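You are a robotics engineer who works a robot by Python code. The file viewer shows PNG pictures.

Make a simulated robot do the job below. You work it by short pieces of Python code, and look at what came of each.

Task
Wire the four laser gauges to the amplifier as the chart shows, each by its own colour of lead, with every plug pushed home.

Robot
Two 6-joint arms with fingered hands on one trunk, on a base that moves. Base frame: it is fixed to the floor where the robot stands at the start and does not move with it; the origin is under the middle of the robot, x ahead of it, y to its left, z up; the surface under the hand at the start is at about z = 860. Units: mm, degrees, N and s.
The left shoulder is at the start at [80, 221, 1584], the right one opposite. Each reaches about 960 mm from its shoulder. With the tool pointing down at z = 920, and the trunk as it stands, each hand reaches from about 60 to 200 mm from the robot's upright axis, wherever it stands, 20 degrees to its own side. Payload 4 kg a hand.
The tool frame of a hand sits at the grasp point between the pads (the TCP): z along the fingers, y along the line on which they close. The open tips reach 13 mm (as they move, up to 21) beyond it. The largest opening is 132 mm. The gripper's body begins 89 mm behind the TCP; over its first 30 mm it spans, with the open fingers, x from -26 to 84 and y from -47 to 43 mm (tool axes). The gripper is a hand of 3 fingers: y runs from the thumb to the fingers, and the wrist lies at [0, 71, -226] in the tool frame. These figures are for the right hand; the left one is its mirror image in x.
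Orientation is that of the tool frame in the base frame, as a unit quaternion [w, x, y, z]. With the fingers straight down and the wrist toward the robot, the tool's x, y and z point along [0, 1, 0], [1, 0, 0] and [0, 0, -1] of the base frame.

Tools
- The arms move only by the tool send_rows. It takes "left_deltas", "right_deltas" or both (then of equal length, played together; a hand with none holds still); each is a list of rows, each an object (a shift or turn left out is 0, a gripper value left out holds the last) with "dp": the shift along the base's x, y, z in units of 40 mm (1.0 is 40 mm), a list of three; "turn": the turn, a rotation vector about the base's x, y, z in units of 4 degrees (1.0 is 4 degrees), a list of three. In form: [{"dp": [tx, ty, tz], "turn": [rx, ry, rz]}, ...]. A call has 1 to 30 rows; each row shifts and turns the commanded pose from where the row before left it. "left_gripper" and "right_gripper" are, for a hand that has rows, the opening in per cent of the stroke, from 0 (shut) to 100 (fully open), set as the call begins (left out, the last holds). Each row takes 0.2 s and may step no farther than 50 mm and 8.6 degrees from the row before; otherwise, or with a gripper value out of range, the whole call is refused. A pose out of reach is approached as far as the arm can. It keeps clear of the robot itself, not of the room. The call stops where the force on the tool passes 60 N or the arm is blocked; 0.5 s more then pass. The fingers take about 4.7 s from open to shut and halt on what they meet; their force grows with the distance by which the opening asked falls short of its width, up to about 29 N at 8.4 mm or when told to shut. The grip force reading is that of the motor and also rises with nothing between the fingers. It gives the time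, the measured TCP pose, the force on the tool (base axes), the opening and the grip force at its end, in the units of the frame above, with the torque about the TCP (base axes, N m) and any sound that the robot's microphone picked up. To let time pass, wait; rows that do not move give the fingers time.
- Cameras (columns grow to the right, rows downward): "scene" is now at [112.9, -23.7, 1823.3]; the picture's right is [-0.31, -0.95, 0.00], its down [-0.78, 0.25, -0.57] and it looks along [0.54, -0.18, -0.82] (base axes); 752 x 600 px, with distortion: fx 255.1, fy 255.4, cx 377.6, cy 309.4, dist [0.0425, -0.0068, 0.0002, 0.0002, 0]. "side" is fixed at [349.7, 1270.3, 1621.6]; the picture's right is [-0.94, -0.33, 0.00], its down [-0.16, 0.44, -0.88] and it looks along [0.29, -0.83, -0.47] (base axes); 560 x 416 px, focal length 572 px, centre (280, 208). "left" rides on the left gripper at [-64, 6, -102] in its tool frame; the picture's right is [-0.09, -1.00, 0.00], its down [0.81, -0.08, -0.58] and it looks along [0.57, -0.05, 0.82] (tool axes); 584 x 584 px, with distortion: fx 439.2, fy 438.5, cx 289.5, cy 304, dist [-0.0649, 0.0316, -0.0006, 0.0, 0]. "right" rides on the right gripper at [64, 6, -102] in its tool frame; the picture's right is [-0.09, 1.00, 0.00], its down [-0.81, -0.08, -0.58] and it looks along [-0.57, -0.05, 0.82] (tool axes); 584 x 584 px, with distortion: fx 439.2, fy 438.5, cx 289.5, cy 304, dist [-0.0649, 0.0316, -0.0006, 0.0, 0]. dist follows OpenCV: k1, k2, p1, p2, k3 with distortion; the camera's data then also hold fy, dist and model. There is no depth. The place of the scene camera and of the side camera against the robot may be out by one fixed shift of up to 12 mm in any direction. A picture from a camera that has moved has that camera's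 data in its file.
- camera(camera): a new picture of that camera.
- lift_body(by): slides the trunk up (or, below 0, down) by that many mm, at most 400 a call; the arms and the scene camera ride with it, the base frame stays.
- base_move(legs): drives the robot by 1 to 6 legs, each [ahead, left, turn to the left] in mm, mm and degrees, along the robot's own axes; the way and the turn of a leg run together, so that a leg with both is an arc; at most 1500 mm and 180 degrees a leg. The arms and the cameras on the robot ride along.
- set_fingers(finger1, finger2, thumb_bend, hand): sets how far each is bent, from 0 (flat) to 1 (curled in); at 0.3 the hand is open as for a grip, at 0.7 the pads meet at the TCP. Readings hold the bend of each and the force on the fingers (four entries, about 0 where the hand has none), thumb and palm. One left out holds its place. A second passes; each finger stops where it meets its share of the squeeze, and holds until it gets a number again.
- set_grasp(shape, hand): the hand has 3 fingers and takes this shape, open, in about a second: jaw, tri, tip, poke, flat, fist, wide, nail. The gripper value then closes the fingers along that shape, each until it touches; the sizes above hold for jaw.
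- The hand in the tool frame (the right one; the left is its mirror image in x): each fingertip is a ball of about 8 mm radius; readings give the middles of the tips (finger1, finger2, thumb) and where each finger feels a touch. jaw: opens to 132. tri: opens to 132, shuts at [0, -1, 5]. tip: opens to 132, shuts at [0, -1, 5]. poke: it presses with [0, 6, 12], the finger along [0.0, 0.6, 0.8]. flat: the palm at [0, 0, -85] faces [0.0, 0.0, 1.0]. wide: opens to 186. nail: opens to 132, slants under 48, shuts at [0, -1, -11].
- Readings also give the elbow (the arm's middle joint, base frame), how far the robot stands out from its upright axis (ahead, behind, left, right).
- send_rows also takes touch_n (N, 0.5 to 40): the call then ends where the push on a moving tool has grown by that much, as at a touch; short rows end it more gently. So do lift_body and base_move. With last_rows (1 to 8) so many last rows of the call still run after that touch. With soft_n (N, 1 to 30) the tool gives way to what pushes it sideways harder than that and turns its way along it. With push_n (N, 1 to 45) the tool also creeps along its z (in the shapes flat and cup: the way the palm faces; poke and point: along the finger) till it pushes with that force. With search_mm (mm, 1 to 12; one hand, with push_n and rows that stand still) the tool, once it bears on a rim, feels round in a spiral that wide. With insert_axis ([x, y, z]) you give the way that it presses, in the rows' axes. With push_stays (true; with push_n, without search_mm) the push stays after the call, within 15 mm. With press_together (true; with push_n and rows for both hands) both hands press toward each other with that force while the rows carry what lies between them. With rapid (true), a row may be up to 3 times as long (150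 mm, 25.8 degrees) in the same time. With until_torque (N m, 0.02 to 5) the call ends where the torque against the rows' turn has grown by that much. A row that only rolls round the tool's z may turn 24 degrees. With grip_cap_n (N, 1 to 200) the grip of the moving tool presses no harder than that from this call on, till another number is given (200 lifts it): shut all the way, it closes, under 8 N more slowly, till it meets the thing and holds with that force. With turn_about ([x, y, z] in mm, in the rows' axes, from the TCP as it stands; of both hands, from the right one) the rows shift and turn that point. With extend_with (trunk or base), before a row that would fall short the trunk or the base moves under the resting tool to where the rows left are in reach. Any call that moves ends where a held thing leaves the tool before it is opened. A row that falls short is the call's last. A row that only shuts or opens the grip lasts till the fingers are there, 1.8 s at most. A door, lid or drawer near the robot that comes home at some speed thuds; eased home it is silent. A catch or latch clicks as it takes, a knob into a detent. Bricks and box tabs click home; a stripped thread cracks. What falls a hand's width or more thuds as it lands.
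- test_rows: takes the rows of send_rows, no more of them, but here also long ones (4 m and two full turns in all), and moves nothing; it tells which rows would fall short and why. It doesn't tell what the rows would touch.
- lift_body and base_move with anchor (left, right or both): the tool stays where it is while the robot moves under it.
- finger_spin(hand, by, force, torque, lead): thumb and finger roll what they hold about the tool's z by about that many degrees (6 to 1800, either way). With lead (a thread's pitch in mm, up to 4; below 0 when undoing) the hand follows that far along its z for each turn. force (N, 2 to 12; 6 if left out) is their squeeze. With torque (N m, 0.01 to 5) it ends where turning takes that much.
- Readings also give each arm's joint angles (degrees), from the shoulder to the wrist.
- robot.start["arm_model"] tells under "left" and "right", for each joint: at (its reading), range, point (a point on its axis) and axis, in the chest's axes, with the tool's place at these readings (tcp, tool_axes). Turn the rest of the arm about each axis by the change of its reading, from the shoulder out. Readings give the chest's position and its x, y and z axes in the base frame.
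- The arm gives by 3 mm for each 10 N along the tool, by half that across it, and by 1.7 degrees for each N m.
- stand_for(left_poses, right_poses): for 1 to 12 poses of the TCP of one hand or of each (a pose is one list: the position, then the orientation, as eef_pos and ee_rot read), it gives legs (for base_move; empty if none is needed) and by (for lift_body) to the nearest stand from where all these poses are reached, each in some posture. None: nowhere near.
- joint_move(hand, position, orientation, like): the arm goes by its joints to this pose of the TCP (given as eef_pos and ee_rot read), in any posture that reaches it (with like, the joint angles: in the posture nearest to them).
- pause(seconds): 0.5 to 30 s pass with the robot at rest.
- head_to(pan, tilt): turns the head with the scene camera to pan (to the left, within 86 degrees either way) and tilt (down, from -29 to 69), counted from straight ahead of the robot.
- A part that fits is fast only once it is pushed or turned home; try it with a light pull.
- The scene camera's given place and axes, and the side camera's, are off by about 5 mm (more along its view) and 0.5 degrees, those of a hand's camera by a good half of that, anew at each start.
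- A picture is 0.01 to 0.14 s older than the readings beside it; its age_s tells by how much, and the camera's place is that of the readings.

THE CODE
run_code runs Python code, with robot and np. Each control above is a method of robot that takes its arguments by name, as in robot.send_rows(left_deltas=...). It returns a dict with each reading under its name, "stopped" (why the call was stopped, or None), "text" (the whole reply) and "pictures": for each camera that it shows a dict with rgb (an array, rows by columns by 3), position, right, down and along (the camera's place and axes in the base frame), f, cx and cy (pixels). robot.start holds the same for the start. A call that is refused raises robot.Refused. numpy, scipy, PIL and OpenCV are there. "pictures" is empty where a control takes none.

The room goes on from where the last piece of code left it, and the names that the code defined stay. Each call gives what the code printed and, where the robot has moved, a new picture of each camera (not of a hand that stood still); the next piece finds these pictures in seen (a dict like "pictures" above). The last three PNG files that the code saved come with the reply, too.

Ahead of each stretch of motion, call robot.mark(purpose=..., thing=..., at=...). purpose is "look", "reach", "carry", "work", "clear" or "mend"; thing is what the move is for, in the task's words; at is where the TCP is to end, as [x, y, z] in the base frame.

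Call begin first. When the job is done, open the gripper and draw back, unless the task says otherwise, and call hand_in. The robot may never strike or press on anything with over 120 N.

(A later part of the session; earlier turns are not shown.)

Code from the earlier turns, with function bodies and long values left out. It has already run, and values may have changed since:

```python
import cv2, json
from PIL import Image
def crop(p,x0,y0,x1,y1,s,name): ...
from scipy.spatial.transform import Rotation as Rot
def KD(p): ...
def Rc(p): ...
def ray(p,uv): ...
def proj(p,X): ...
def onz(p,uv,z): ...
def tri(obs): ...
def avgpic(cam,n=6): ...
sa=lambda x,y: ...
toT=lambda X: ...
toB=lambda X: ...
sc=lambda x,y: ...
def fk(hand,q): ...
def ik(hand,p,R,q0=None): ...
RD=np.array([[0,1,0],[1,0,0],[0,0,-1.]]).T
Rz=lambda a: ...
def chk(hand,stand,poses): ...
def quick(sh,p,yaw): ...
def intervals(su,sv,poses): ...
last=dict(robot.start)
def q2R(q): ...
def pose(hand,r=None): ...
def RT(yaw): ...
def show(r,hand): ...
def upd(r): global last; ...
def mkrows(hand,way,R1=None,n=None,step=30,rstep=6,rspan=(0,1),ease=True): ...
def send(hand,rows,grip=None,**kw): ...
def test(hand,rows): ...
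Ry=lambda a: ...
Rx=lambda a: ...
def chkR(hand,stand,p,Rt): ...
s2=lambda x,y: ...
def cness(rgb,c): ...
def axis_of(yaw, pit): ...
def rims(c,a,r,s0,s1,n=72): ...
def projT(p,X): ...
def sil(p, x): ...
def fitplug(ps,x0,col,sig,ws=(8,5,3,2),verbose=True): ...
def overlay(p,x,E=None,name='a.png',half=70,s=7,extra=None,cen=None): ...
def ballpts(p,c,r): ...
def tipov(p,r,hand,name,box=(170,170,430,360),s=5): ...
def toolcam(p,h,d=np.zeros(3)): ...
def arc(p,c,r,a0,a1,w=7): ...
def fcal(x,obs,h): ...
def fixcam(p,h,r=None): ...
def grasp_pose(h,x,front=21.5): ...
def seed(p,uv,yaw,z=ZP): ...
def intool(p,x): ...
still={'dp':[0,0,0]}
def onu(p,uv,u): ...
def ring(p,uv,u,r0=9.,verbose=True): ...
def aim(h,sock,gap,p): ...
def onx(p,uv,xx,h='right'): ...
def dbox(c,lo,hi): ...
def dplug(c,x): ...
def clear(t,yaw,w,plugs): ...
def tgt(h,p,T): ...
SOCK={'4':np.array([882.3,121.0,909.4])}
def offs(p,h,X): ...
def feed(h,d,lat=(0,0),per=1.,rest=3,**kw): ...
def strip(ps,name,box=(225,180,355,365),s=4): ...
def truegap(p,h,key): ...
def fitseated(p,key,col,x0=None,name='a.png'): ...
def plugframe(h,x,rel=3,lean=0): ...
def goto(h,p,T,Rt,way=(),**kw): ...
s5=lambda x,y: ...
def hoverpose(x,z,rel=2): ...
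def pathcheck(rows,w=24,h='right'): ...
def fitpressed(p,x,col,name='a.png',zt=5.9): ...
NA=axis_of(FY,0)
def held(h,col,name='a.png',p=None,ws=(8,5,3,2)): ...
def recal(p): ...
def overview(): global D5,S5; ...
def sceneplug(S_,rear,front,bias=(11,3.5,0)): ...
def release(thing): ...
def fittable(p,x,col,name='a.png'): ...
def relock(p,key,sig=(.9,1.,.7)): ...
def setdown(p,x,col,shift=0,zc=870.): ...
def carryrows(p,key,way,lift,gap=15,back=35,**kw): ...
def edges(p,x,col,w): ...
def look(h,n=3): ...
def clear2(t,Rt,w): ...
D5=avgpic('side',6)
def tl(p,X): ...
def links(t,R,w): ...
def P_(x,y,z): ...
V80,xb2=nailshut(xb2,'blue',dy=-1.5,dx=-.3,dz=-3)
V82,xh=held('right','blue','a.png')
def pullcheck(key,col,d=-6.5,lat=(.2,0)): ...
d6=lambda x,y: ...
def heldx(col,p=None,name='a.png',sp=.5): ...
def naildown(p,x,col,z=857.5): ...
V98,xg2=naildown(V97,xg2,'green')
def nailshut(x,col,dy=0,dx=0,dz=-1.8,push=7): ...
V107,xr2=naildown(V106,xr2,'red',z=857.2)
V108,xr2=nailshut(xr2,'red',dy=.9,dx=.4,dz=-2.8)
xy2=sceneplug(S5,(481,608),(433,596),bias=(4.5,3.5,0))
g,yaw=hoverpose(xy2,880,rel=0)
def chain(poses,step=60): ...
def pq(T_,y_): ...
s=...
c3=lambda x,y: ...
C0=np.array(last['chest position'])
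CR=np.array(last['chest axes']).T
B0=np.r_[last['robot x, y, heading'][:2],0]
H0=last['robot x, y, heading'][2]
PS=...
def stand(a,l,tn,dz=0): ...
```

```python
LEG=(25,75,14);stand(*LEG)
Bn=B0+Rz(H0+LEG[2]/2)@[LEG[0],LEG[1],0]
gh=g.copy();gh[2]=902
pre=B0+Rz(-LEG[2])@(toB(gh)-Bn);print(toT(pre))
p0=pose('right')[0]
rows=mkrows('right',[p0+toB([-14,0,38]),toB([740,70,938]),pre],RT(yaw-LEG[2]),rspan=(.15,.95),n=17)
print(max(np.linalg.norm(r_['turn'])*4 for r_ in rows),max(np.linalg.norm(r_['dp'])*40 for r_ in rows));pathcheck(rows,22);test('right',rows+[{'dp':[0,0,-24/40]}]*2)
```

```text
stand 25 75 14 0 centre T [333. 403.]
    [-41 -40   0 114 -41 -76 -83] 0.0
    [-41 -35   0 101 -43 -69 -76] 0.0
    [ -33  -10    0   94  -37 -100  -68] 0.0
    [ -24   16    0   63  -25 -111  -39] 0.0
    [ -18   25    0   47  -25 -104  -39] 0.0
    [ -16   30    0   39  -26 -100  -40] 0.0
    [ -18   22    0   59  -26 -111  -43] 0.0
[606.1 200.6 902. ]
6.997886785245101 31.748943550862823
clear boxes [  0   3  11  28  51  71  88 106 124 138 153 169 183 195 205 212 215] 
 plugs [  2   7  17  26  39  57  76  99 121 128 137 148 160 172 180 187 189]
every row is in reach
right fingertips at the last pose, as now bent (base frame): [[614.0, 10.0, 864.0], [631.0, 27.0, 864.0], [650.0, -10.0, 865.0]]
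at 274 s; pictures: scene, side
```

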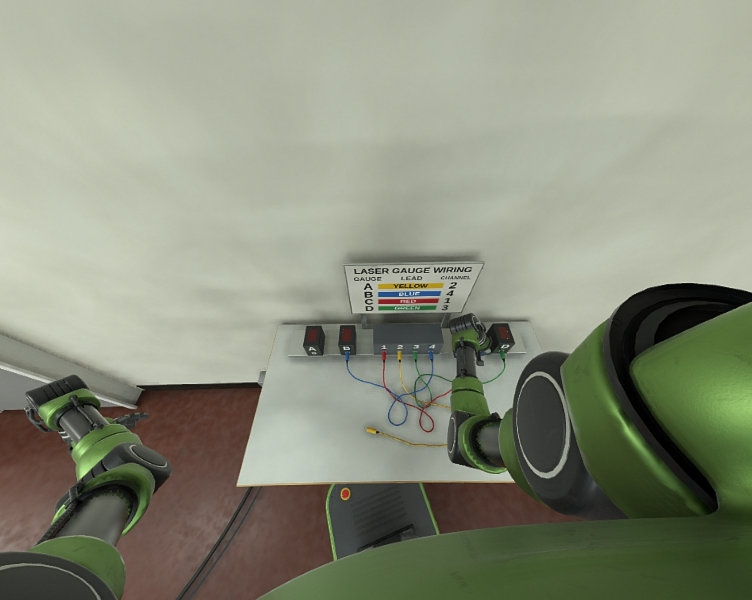

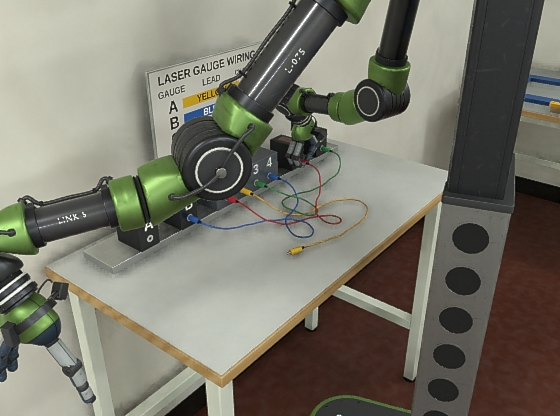

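```python
robot.mark(purpose='reach',thing='yellow plug',at=toB(hoverpose(xy2,857)[0]).tolist())
r=send('right',rows)
if r['stopped'] is None:
    r=upd(robot.base_move(legs=[list(map(float,LEG))]));show(r,'right');print(r['robot x, y, heading'])
V114=look('right')
Image.fromarray(V114['rgb']).save('b.png');overlay(V114,xy2,None,'a.png',100,5)
```

```text
t 278.1 stop None | T [603.3 200.  903.4] yaw,rv,ru [152.3  -0.2   0.1] F [-0.2  0.7 -0.1] w 22.3 grip 0.1 ff [0.1, 0.1, 0.0, 0.0, 0.0, 0.1] tips [[12.7, 19.1, -11.3], [-11.7, 19.0, -11.3], [0.1, -20.2, -11.4]] q [-42.5, -39.3, 0.0, 111.4, -41.8, -74.5, -80.2] chest z 1583.9
    right joints allow a turn about the tool's z of [90.0, -40.0]
t 280.1 stop None | T [618.7 342.4 900.9] yaw,rv,ru [166.3   0.1   0.1] F [ 1.5 -0.1  0.1] w 22.3 grip 0.0 ff [0.0, 0.0, 0.0, 0.1, 0.1, 0.0] tips [[12.7, 19.1, -11.3], [-11.7, 19.0, -11.3], [0.1, -20.2, -11.4]] q [-42.2, -39.3, 0.0, 111.4, -41.7, -74.3, -80.4] chest z 1583.7
[446.3, 281.8, 12.8]
at 280 s; pictures: scene, right, left, side, b.png, a.png
```

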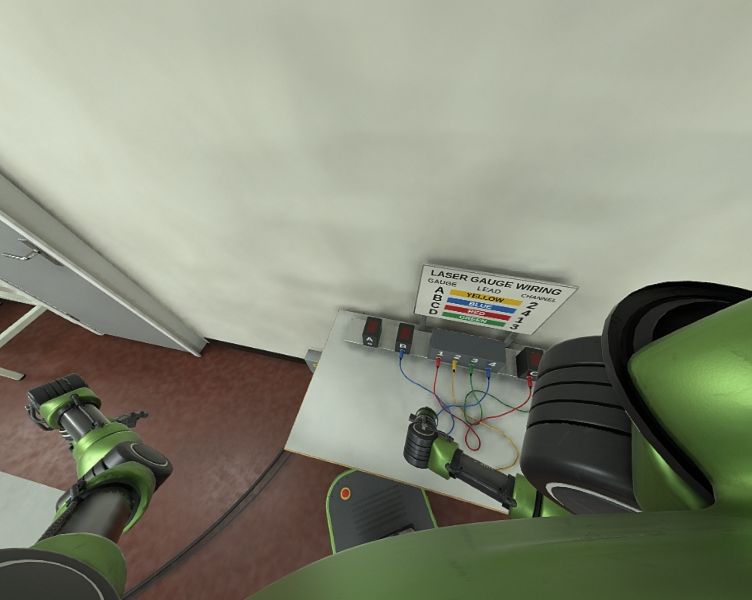

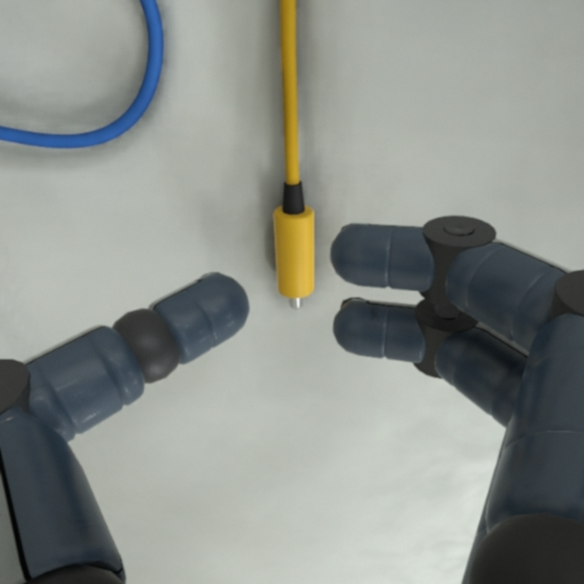

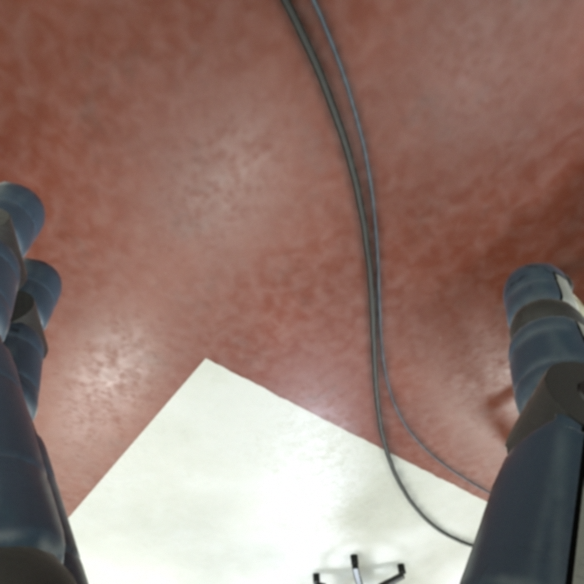

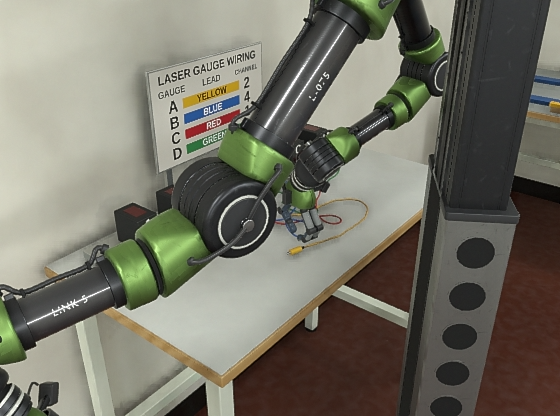

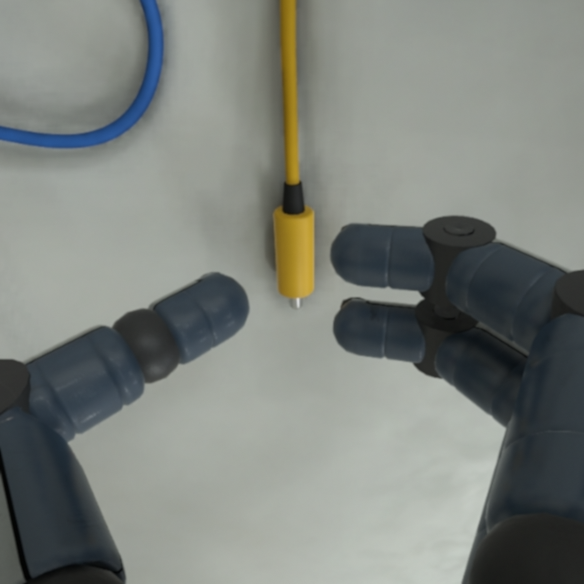

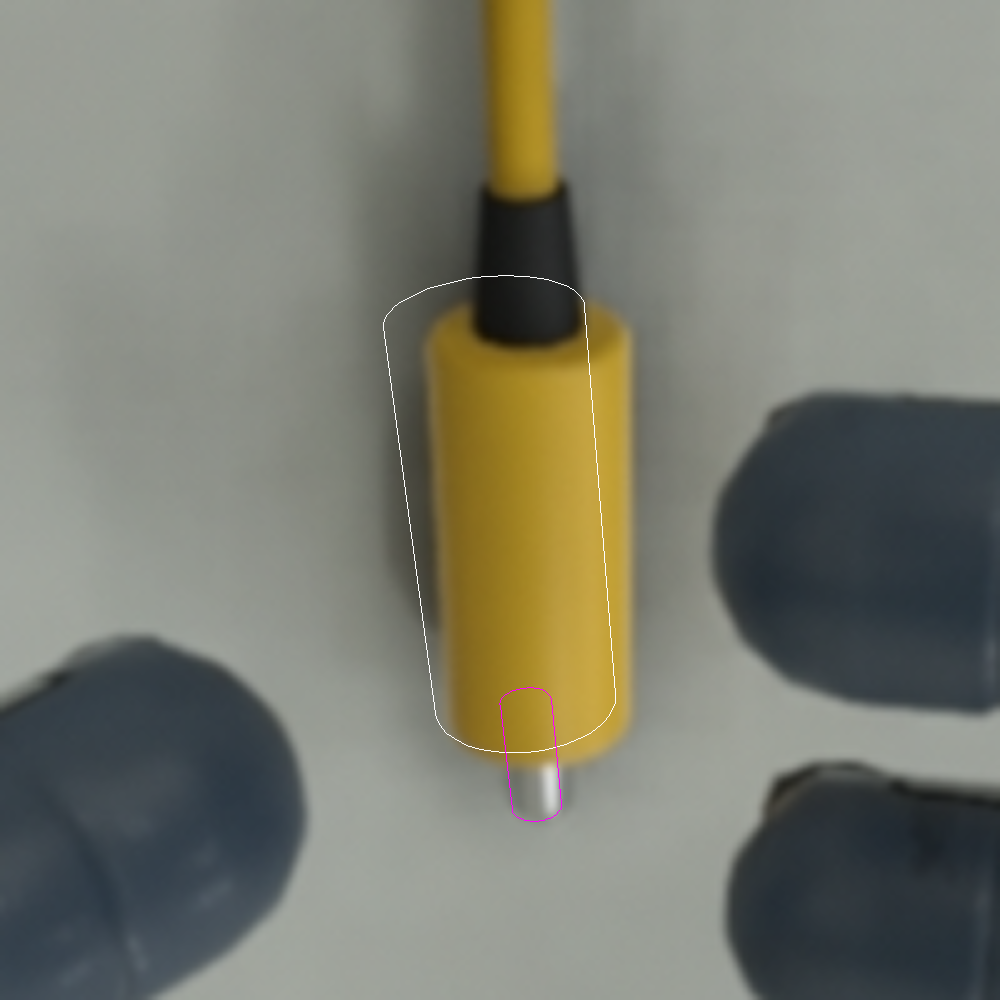

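```python
xy2=fittable(V114,xy2,'yellow','c.png')
FR=21.3
g,yaw=hoverpose(xy2,858.2,rel=0);g1=g.copy();g1[2]=876
send('right',goto('right',V114,g,Rz(yaw)@RD,[g1],n=9,rspan=(0,.5))+[still],grip=19.5)
V115=look('right');xy2=fittable(V115,xy2,'yellow')
strip([V98,V107,V115],'b.png')
```

```text
yellow [624.94, 368.97, 866.3, 72.75, -0.0, 6.96, 31.55] n 146 rms 0.16
  in tool: front [-27.22, -0.51, 34.87] axis deg y,z [-3.48, 0.03]
t 282.4 stop None | T [621.2 349.4 860.4] yaw,rv,ru [162.9   0.2  -0.1] F [ 0.3 -0.6  0. ] w 19.8 grip 0.0 ff [0.1, 0.0, 0.0, 0.0, 0.1, 0.0] tips [[12.1, 17.4, -10.7], [-11.5, 17.2, -11.1], [0.3, -19.4, -11.3]] q [-42.6, -35.0, 0.0, 102.0, -42.1, -73.0, -74.4] chest z 1583.8
    right joints allow a turn about the tool's z of [210.0, -40.0]
yellow [626.59, 370.56, 866.3, 72.72, -0.0, 7.04, 31.94] n 168 rms 0.19
  in tool: front [-22.41, 0.47, -6.43] axis deg y,z [-0.2, -0.21]
at 282 s; pictures: scene, right, side, c.png, a.png, b.png
```

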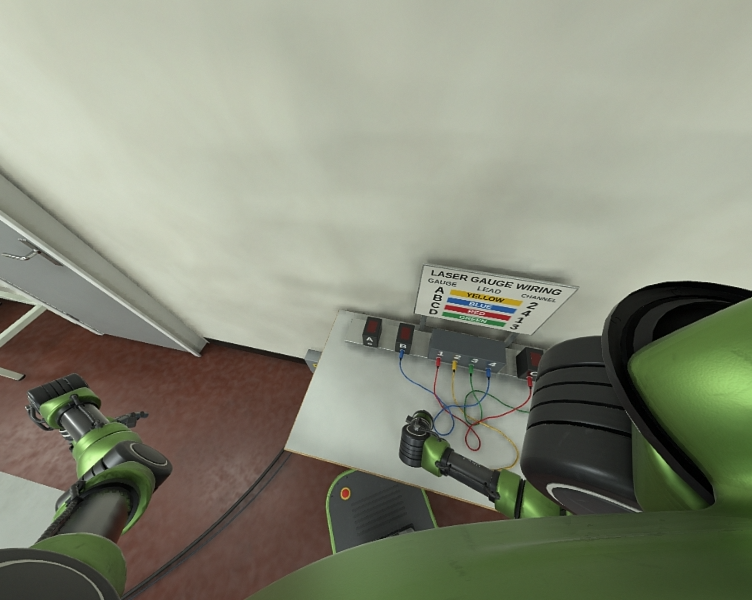

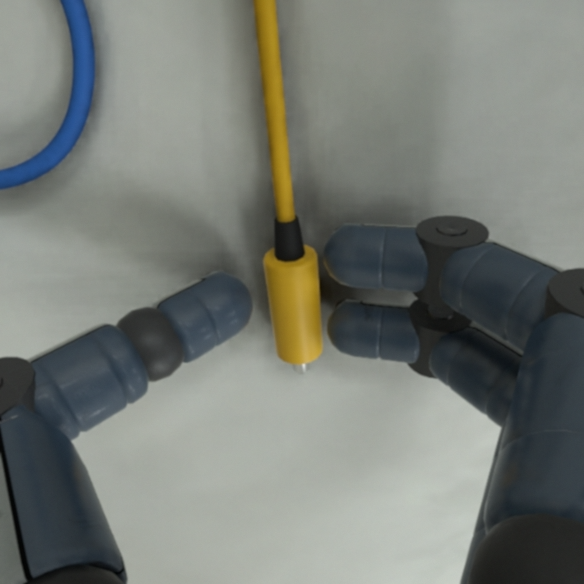

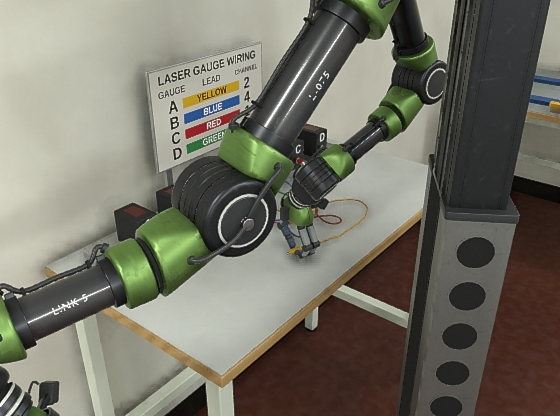

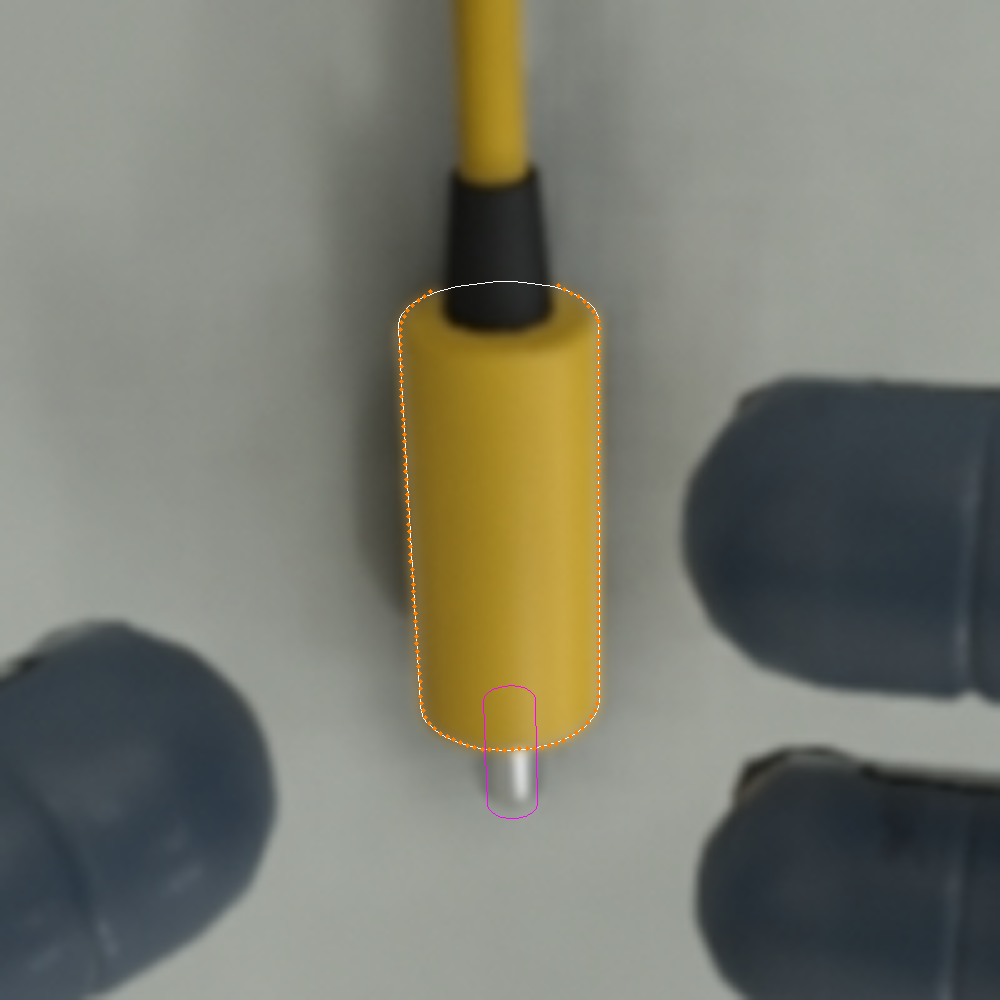

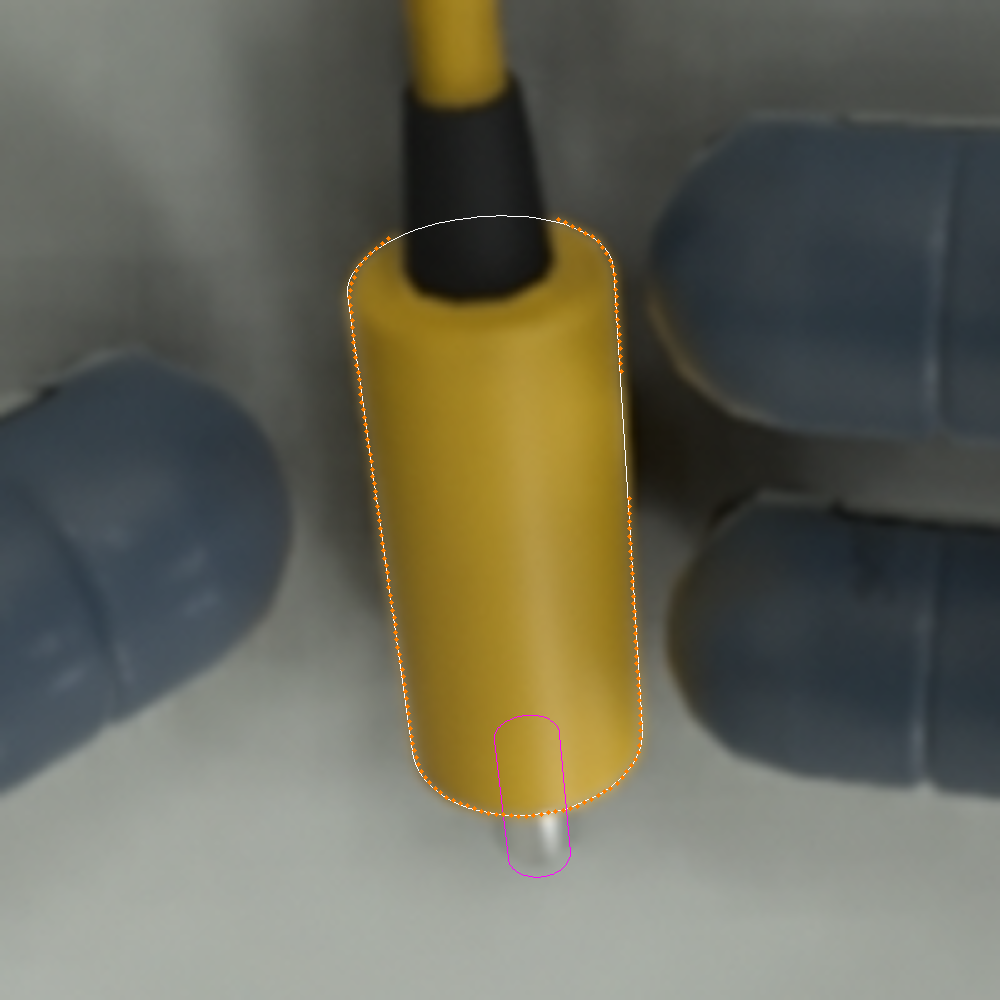

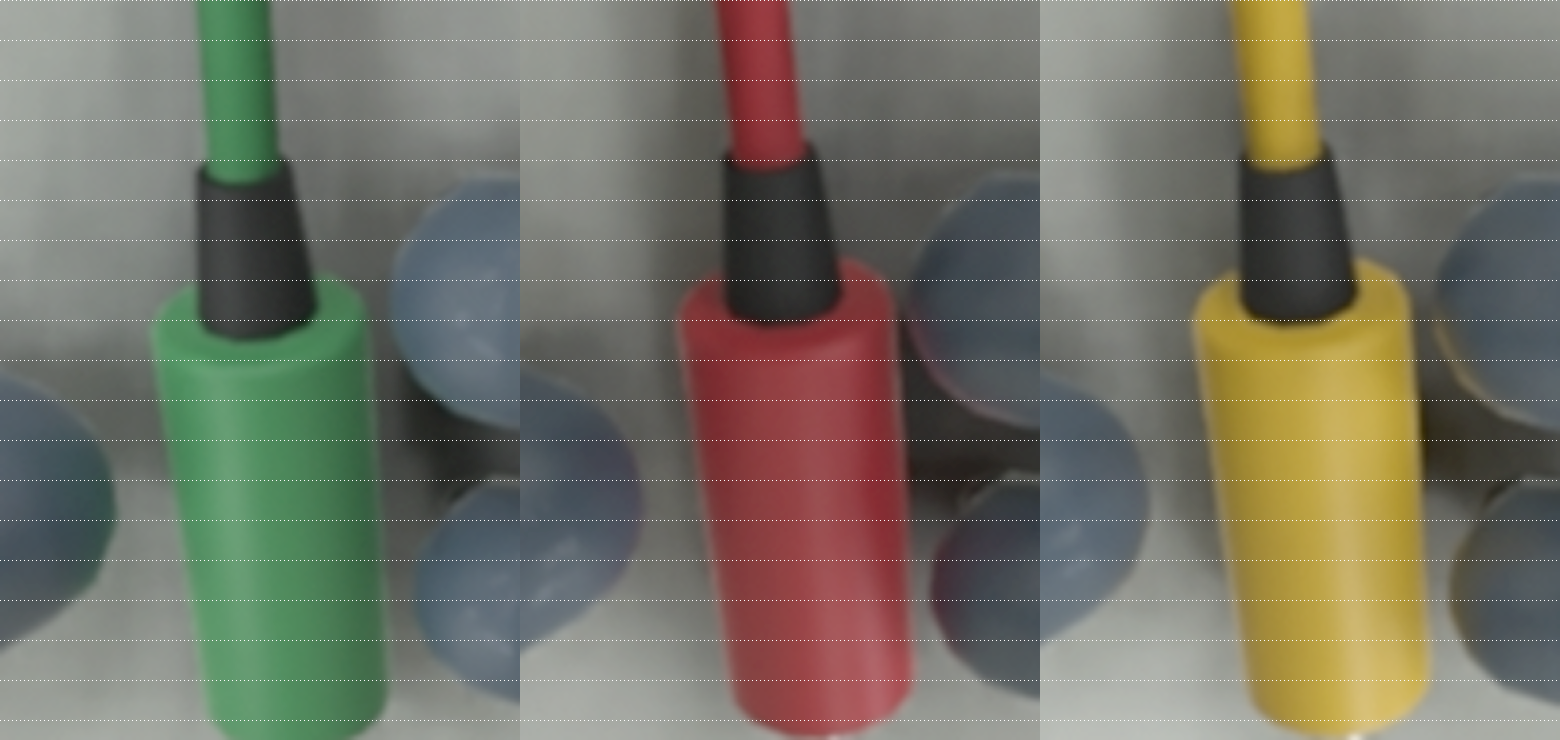

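```python
V116,xy2=nailshut(xy2,'yellow',dy=.7,dx=-.7,dz=-3.5)
strip([V80,V108,V116],'b.png')
t,R=aim('right',SOCK['A'],19,V116);p0=pose('right')[0];t=t+[0,0,1.0]
rows=mkrows('right',[p0+[0,0,42],toB([700,485,908]),toB([785,565,906]),t-toB(25*NA)+[0,0,1],t],R,rspan=(.12,.92),rstep=8,n=23)
print(toT(t),max(np.linalg.norm(r_['turn'])*4 for r_ in rows),max(np.linalg.norm(r_['dp'])*40 for r_ in rows));pathcheck(rows,11);test('right',rows+[{'dp':(toB(27*NA+[0,0,-6])/40).tolist()}])
```

```text
t 283.1 stop None | T [620.7 349.1 857.9] yaw,rv,ru [162.8   0.1  -0.1] F [ 1.3 -2.   6.9] w 19.7 grip 0.1 ff [0.1, 0.0, 0.0, 0.1, 6.8, 0.1] tips [[12.1, 17.4, -10.7], [-11.5, 17.2, -11.1], [-0.9, -18.6, -12.6]] q [-43.3, -34.7, 0.0, 101.4, -42.2, -73.2, -73.6] chest z 1584.0
    right_touch [None, None, [-0.3, -16.4, -1.7]]
    right joints allow a turn about the tool's z of [210.0, -40.0]
t 284.3 stop None | T [620.1 350.8 857.4] yaw,rv,ru [162.9   0.2  -0. ] F [ 1.6 -1.2  3.9] w 12.9 grip 7.7 ff [2.8, 2.6, 0.0, 0.0, 8.7, 0.0] tips [[11.8, 13.2, -9.8], [-11.4, 13.1, -12.1], [0.2, -13.3, -14.2]] q [-43.3, -34.5, 0.0, 101.1, -42.2, -73.1, -73.5] chest z 1583.8
    left_mean force [0.32, 0.35, -0.27]
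    right_mean force [1.09, -0.16, 2.9]
    right_touch [[12.1, 6.4, -10.2], [-11.6, 6.0, -11.6], [-0.5, -8.7, -8.5]]
    right joints allow a turn about the tool's z of [210.0, -40.0]
yellow [627.06, 369.85, 866.3, 72.88, -0.0, 6.97, 32.07] n 89 rms 0.24
  in tool: front [-20.62, -0.91, -10.03] axis deg y,z [-0.01, -0.14]
[850.6 573.  900.5] 6.0193970237458885 23.9806533341733
clear boxes [202 202 202 201 195 188 182 174 164 155 145 135 123 111 101  88  75  58  41  29  20  14  12] 
 plugs [176 176 177 177 175 172 169 158 147 136 125 116 106  99  94  91  89  86  82  78  76  75  75]
every row is in reach
right fingertips at the last pose, as now bent (base frame): [[1005.0, 289.0, 903.0], [1027.0, 281.0, 904.0], [1007.0, 260.0, 906.0]]
at 284 s; pictures: scene, right, side, a.png, b.png
```

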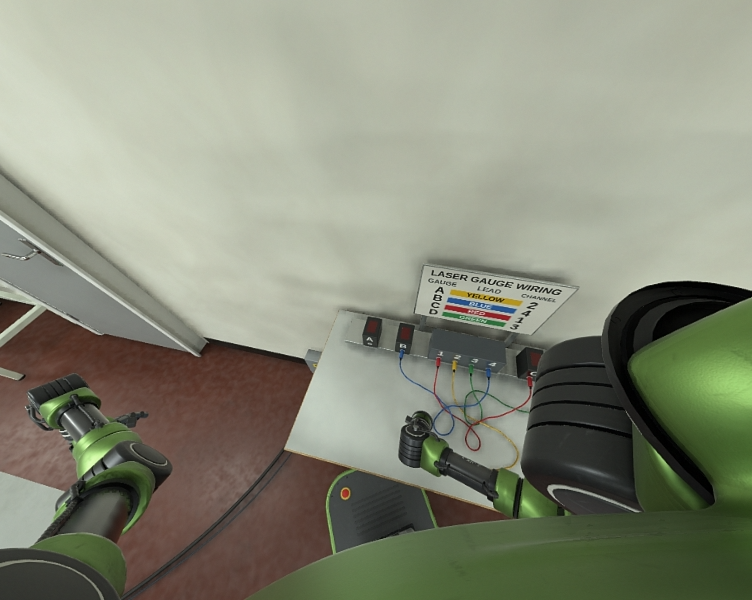

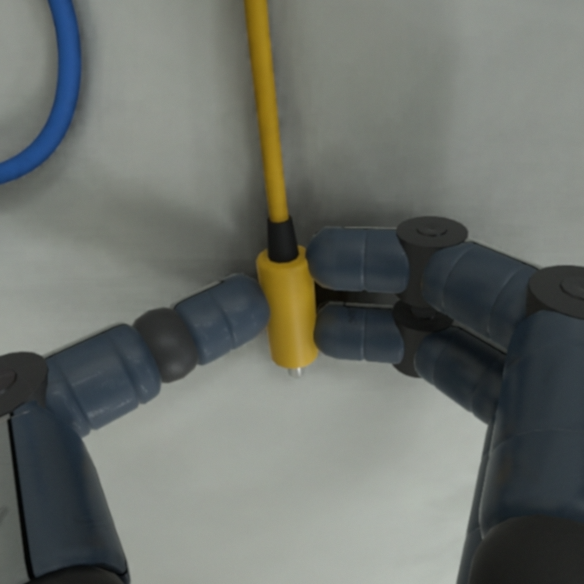

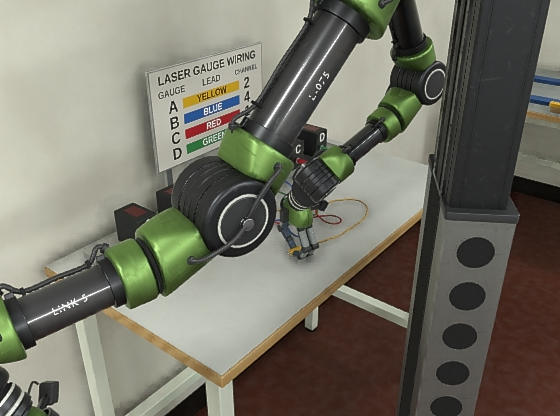

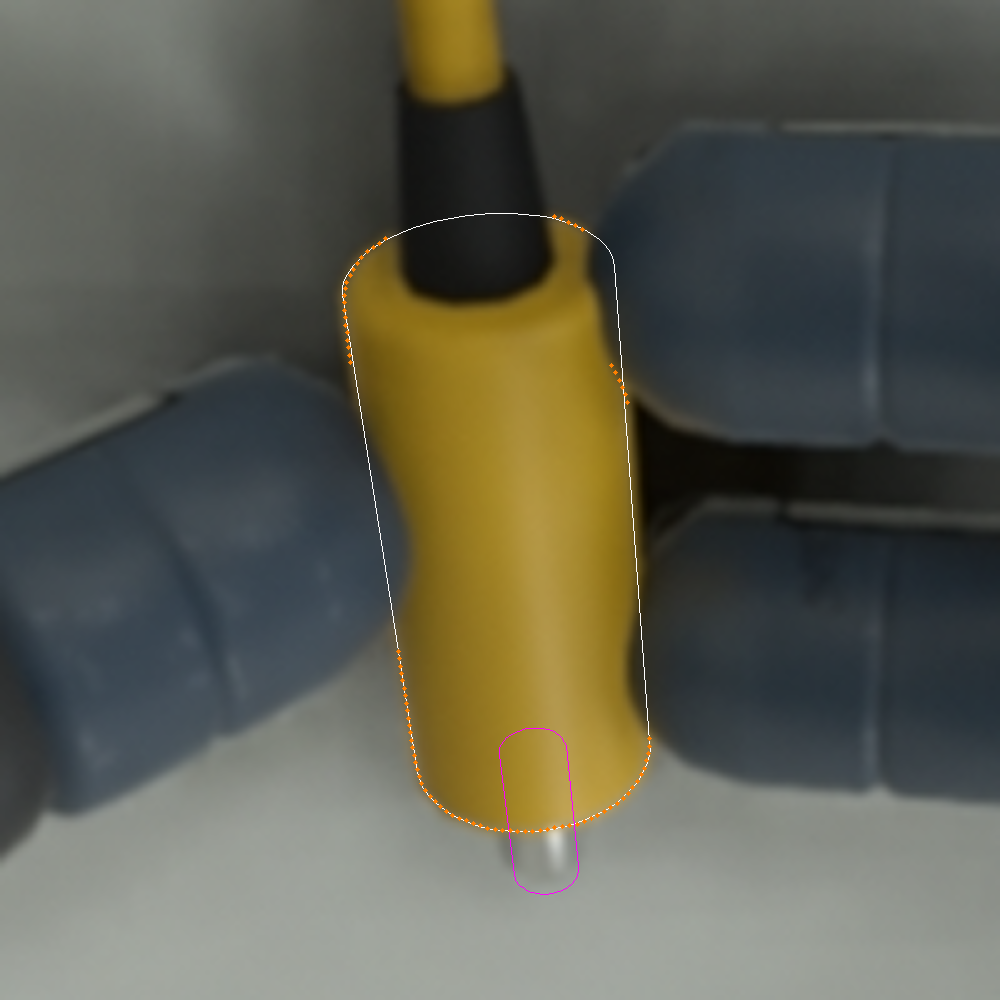

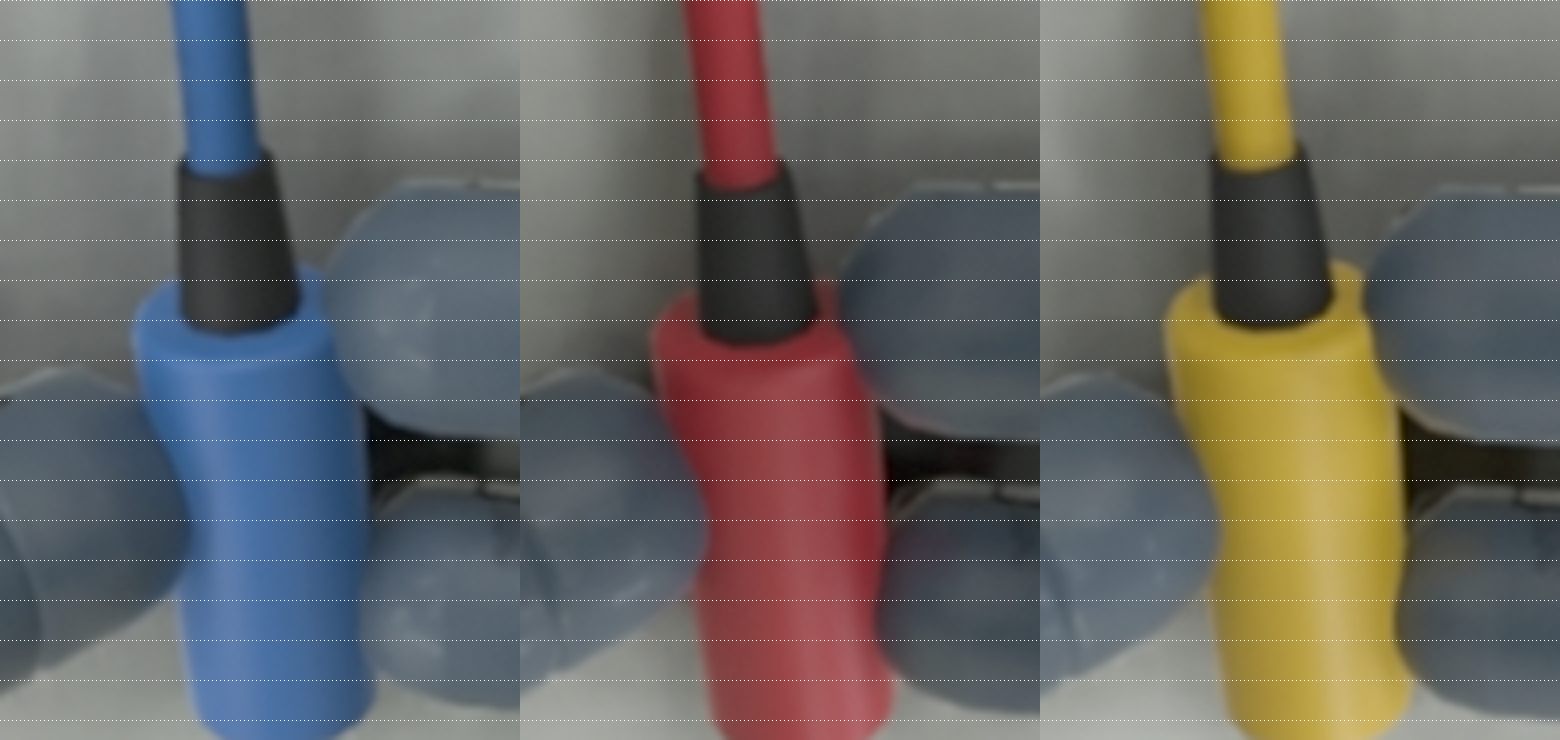

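```python
robot.mark(purpose='carry',thing='yellow plug',at=t.tolist())
r=send('right',rows+[still]*2,grip_cap_n=13);print(np.round(toT(r['right_mean force']),2))
V117,xh,o=heldx('yellow',name='c.png')
V117,xh=held('right','yellow','c.png',V117);XA=relock(V117,'A');g,d=offs(V117,'right',XA)
strip([V82,V116,V117],'b.png')
S6=avgpic('scene',6);crop(S6,300,300,560,480,5,'a.png')
```

```text
t 289.4 stop None | T [851.1 572.2 898.1] yaw,rv,ru [88.9 -0.  -0.2] F [ 0.2 -0.2 -0.4] w 11.6 grip 13.1 ff [4.0, 4.6, 0.0, 0.0, 9.2, 0.0] tips [[12.5, 11.5, -10.9], [-11.9, 12.3, -11.9], [1.0, -12.9, -14.8]] q [-18.5, 24.5, 0.0, 48.9, -25.2, -105.0, -39.2] chest z 1582.5
    left_mean force [-0.06, 0.18, 0.29]
    right_mean force [-0.25, -0.72, -0.51]
    right_touch [[11.5, 6.4, -11.3], [-12.6, 6.2, -10.8], [0.1, -6.7, -13.2]]
    right joints allow a turn about the tool's z of [220.0, -130.0]
[-0.  -0.8 -0.5]
yellow [871.35, 572.34, 907.5, -0.6, 0.2, 6.87, 32.1] n 86 rms 0.22
  in tool: front [-20.6, -0.67, -10.24] axis deg y,z [0.41, -0.26]
yellow [871.44, 572.33, 907.35, -0.59, 0.11, 6.88, 32.11] n 84 rms 0.23
  in tool: front [-20.69, -0.67, -10.09] axis deg y,z [0.42, -0.17]
ring [890.3, 571.4, 908.42] r 9.128 n 60 med 0.051
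  socket here [890.39, 571.4, 908.34]
  gap 18.97  pin off v 0.66 z -0.97
at 291 s; pictures: scene, right, side, c.png, b.png, a.png
```

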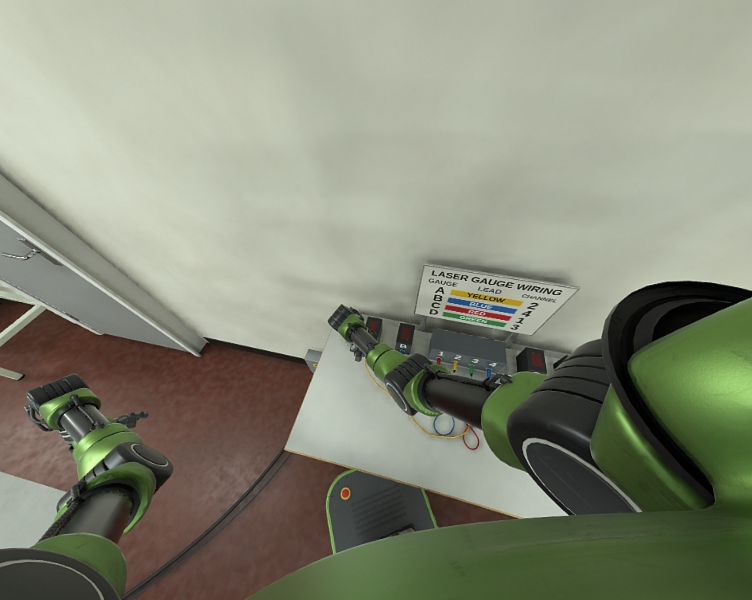

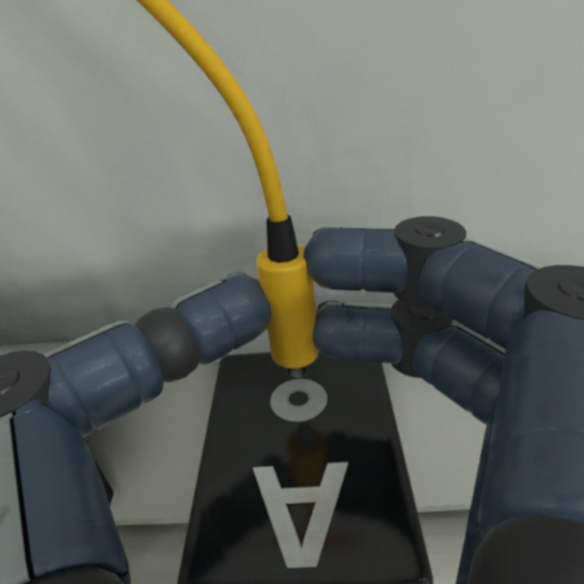

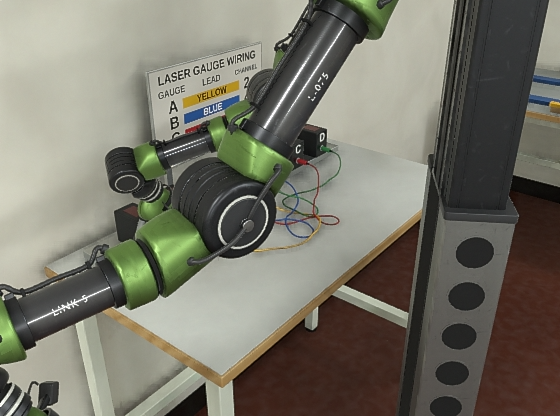

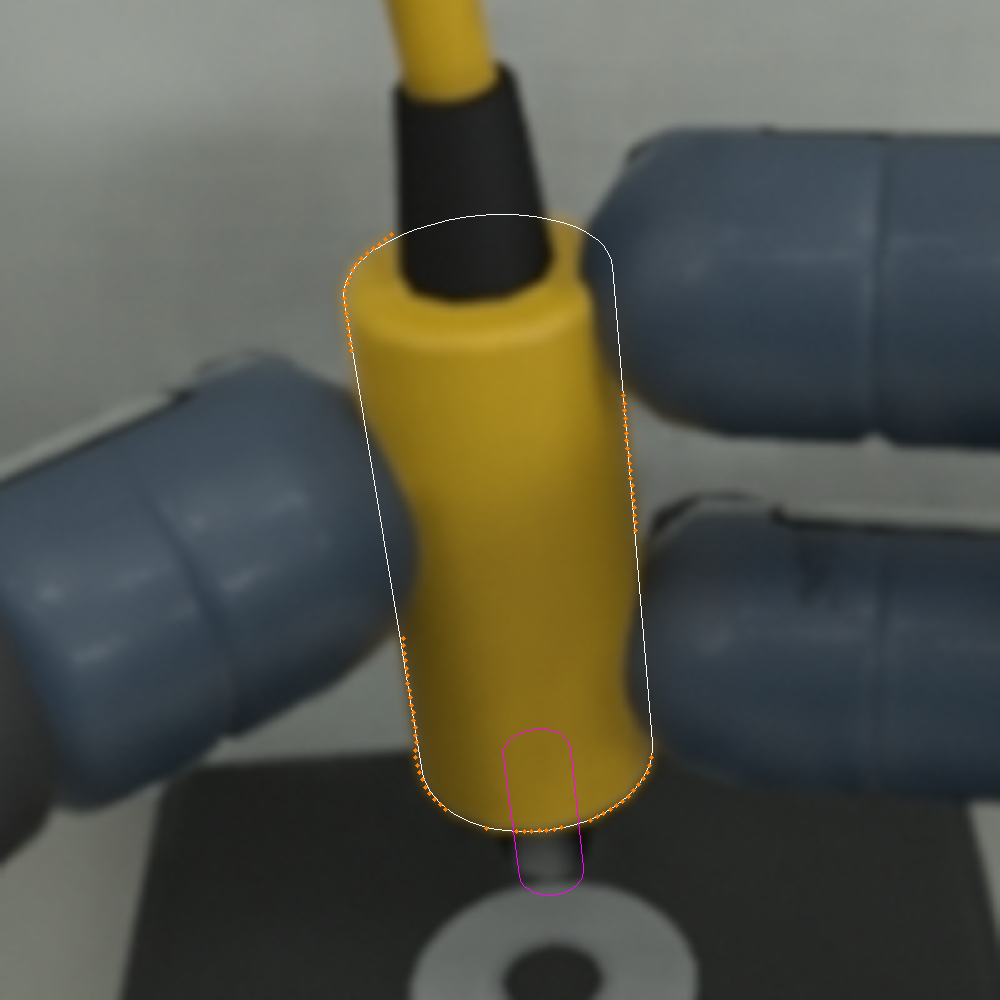

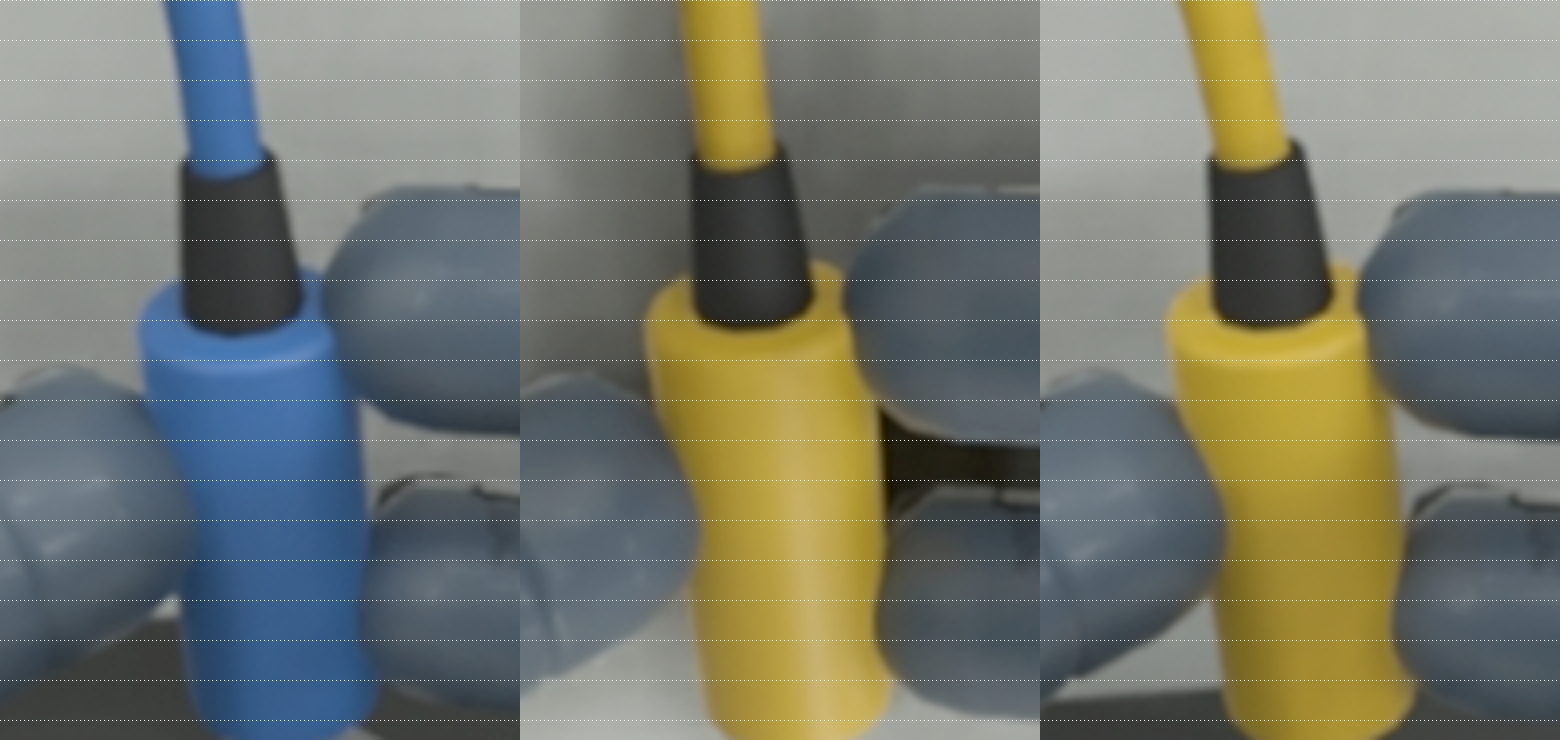

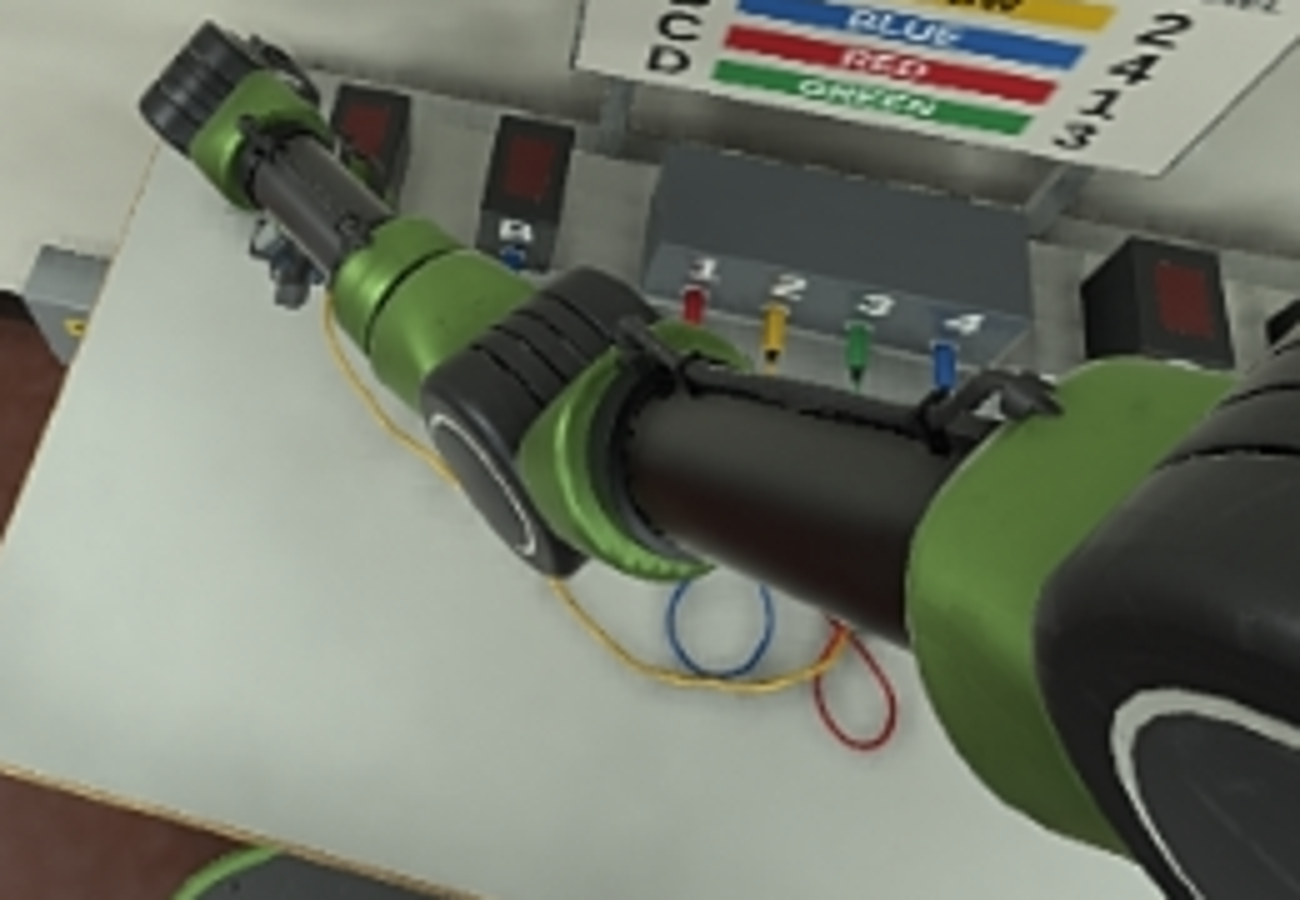

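```python
robot.mark(purpose='work',thing='yellow plug into gauge A',at=(pose('right')[0]+toB(19*NA)).tolist())
r=feed('right',7.8,lat=(-.4,-.2),per=2.6,rest=1)
V118,xh=held('right','yellow','a.png');XA=relock(V118,'A');g,d=offs(V118,'right',XA)
```

```text
t 291.8 stop None | T [858.9 574.  896.1] yaw,rv,ru [89.  -0.  -0.2] F [-0.9 -0.5  0. ] w 10.8 grip 12.9 ff [4.3, 4.8, 0.1, 0.0, 9.6, 0.0] tips [[11.7, 12.1, -11.9], [-11.9, 12.3, -11.9], [-0.1, -14.5, -13.1]] q [-17.8, 25.8, 0.0, 46.6, -25.4, -103.7, -39.3] chest z 1582.5
    right_touch [[11.4, 5.7, -10.2], [-12.4, 5.7, -11.0], [-0.4, -7.1, -11.7]]
    right joints allow a turn about the tool's z of [220.0, -130.0]
yellow [877.92, 572.75, 905.16, -0.97, 0.2, 6.86, 32.1] n 104 rms 0.28
  in tool: front [-20.25, -1.05, -10.13] axis deg y,z [0.04, -0.22]
ring [890.3, 572.6, 907.78] r 9.158 n 54 med 0.047
  socket here [890.03, 572.63, 908.04]
  gap 12.12  pin off v -0.09 z -2.85
at 292 s; pictures: scene, right, side, a.png
```

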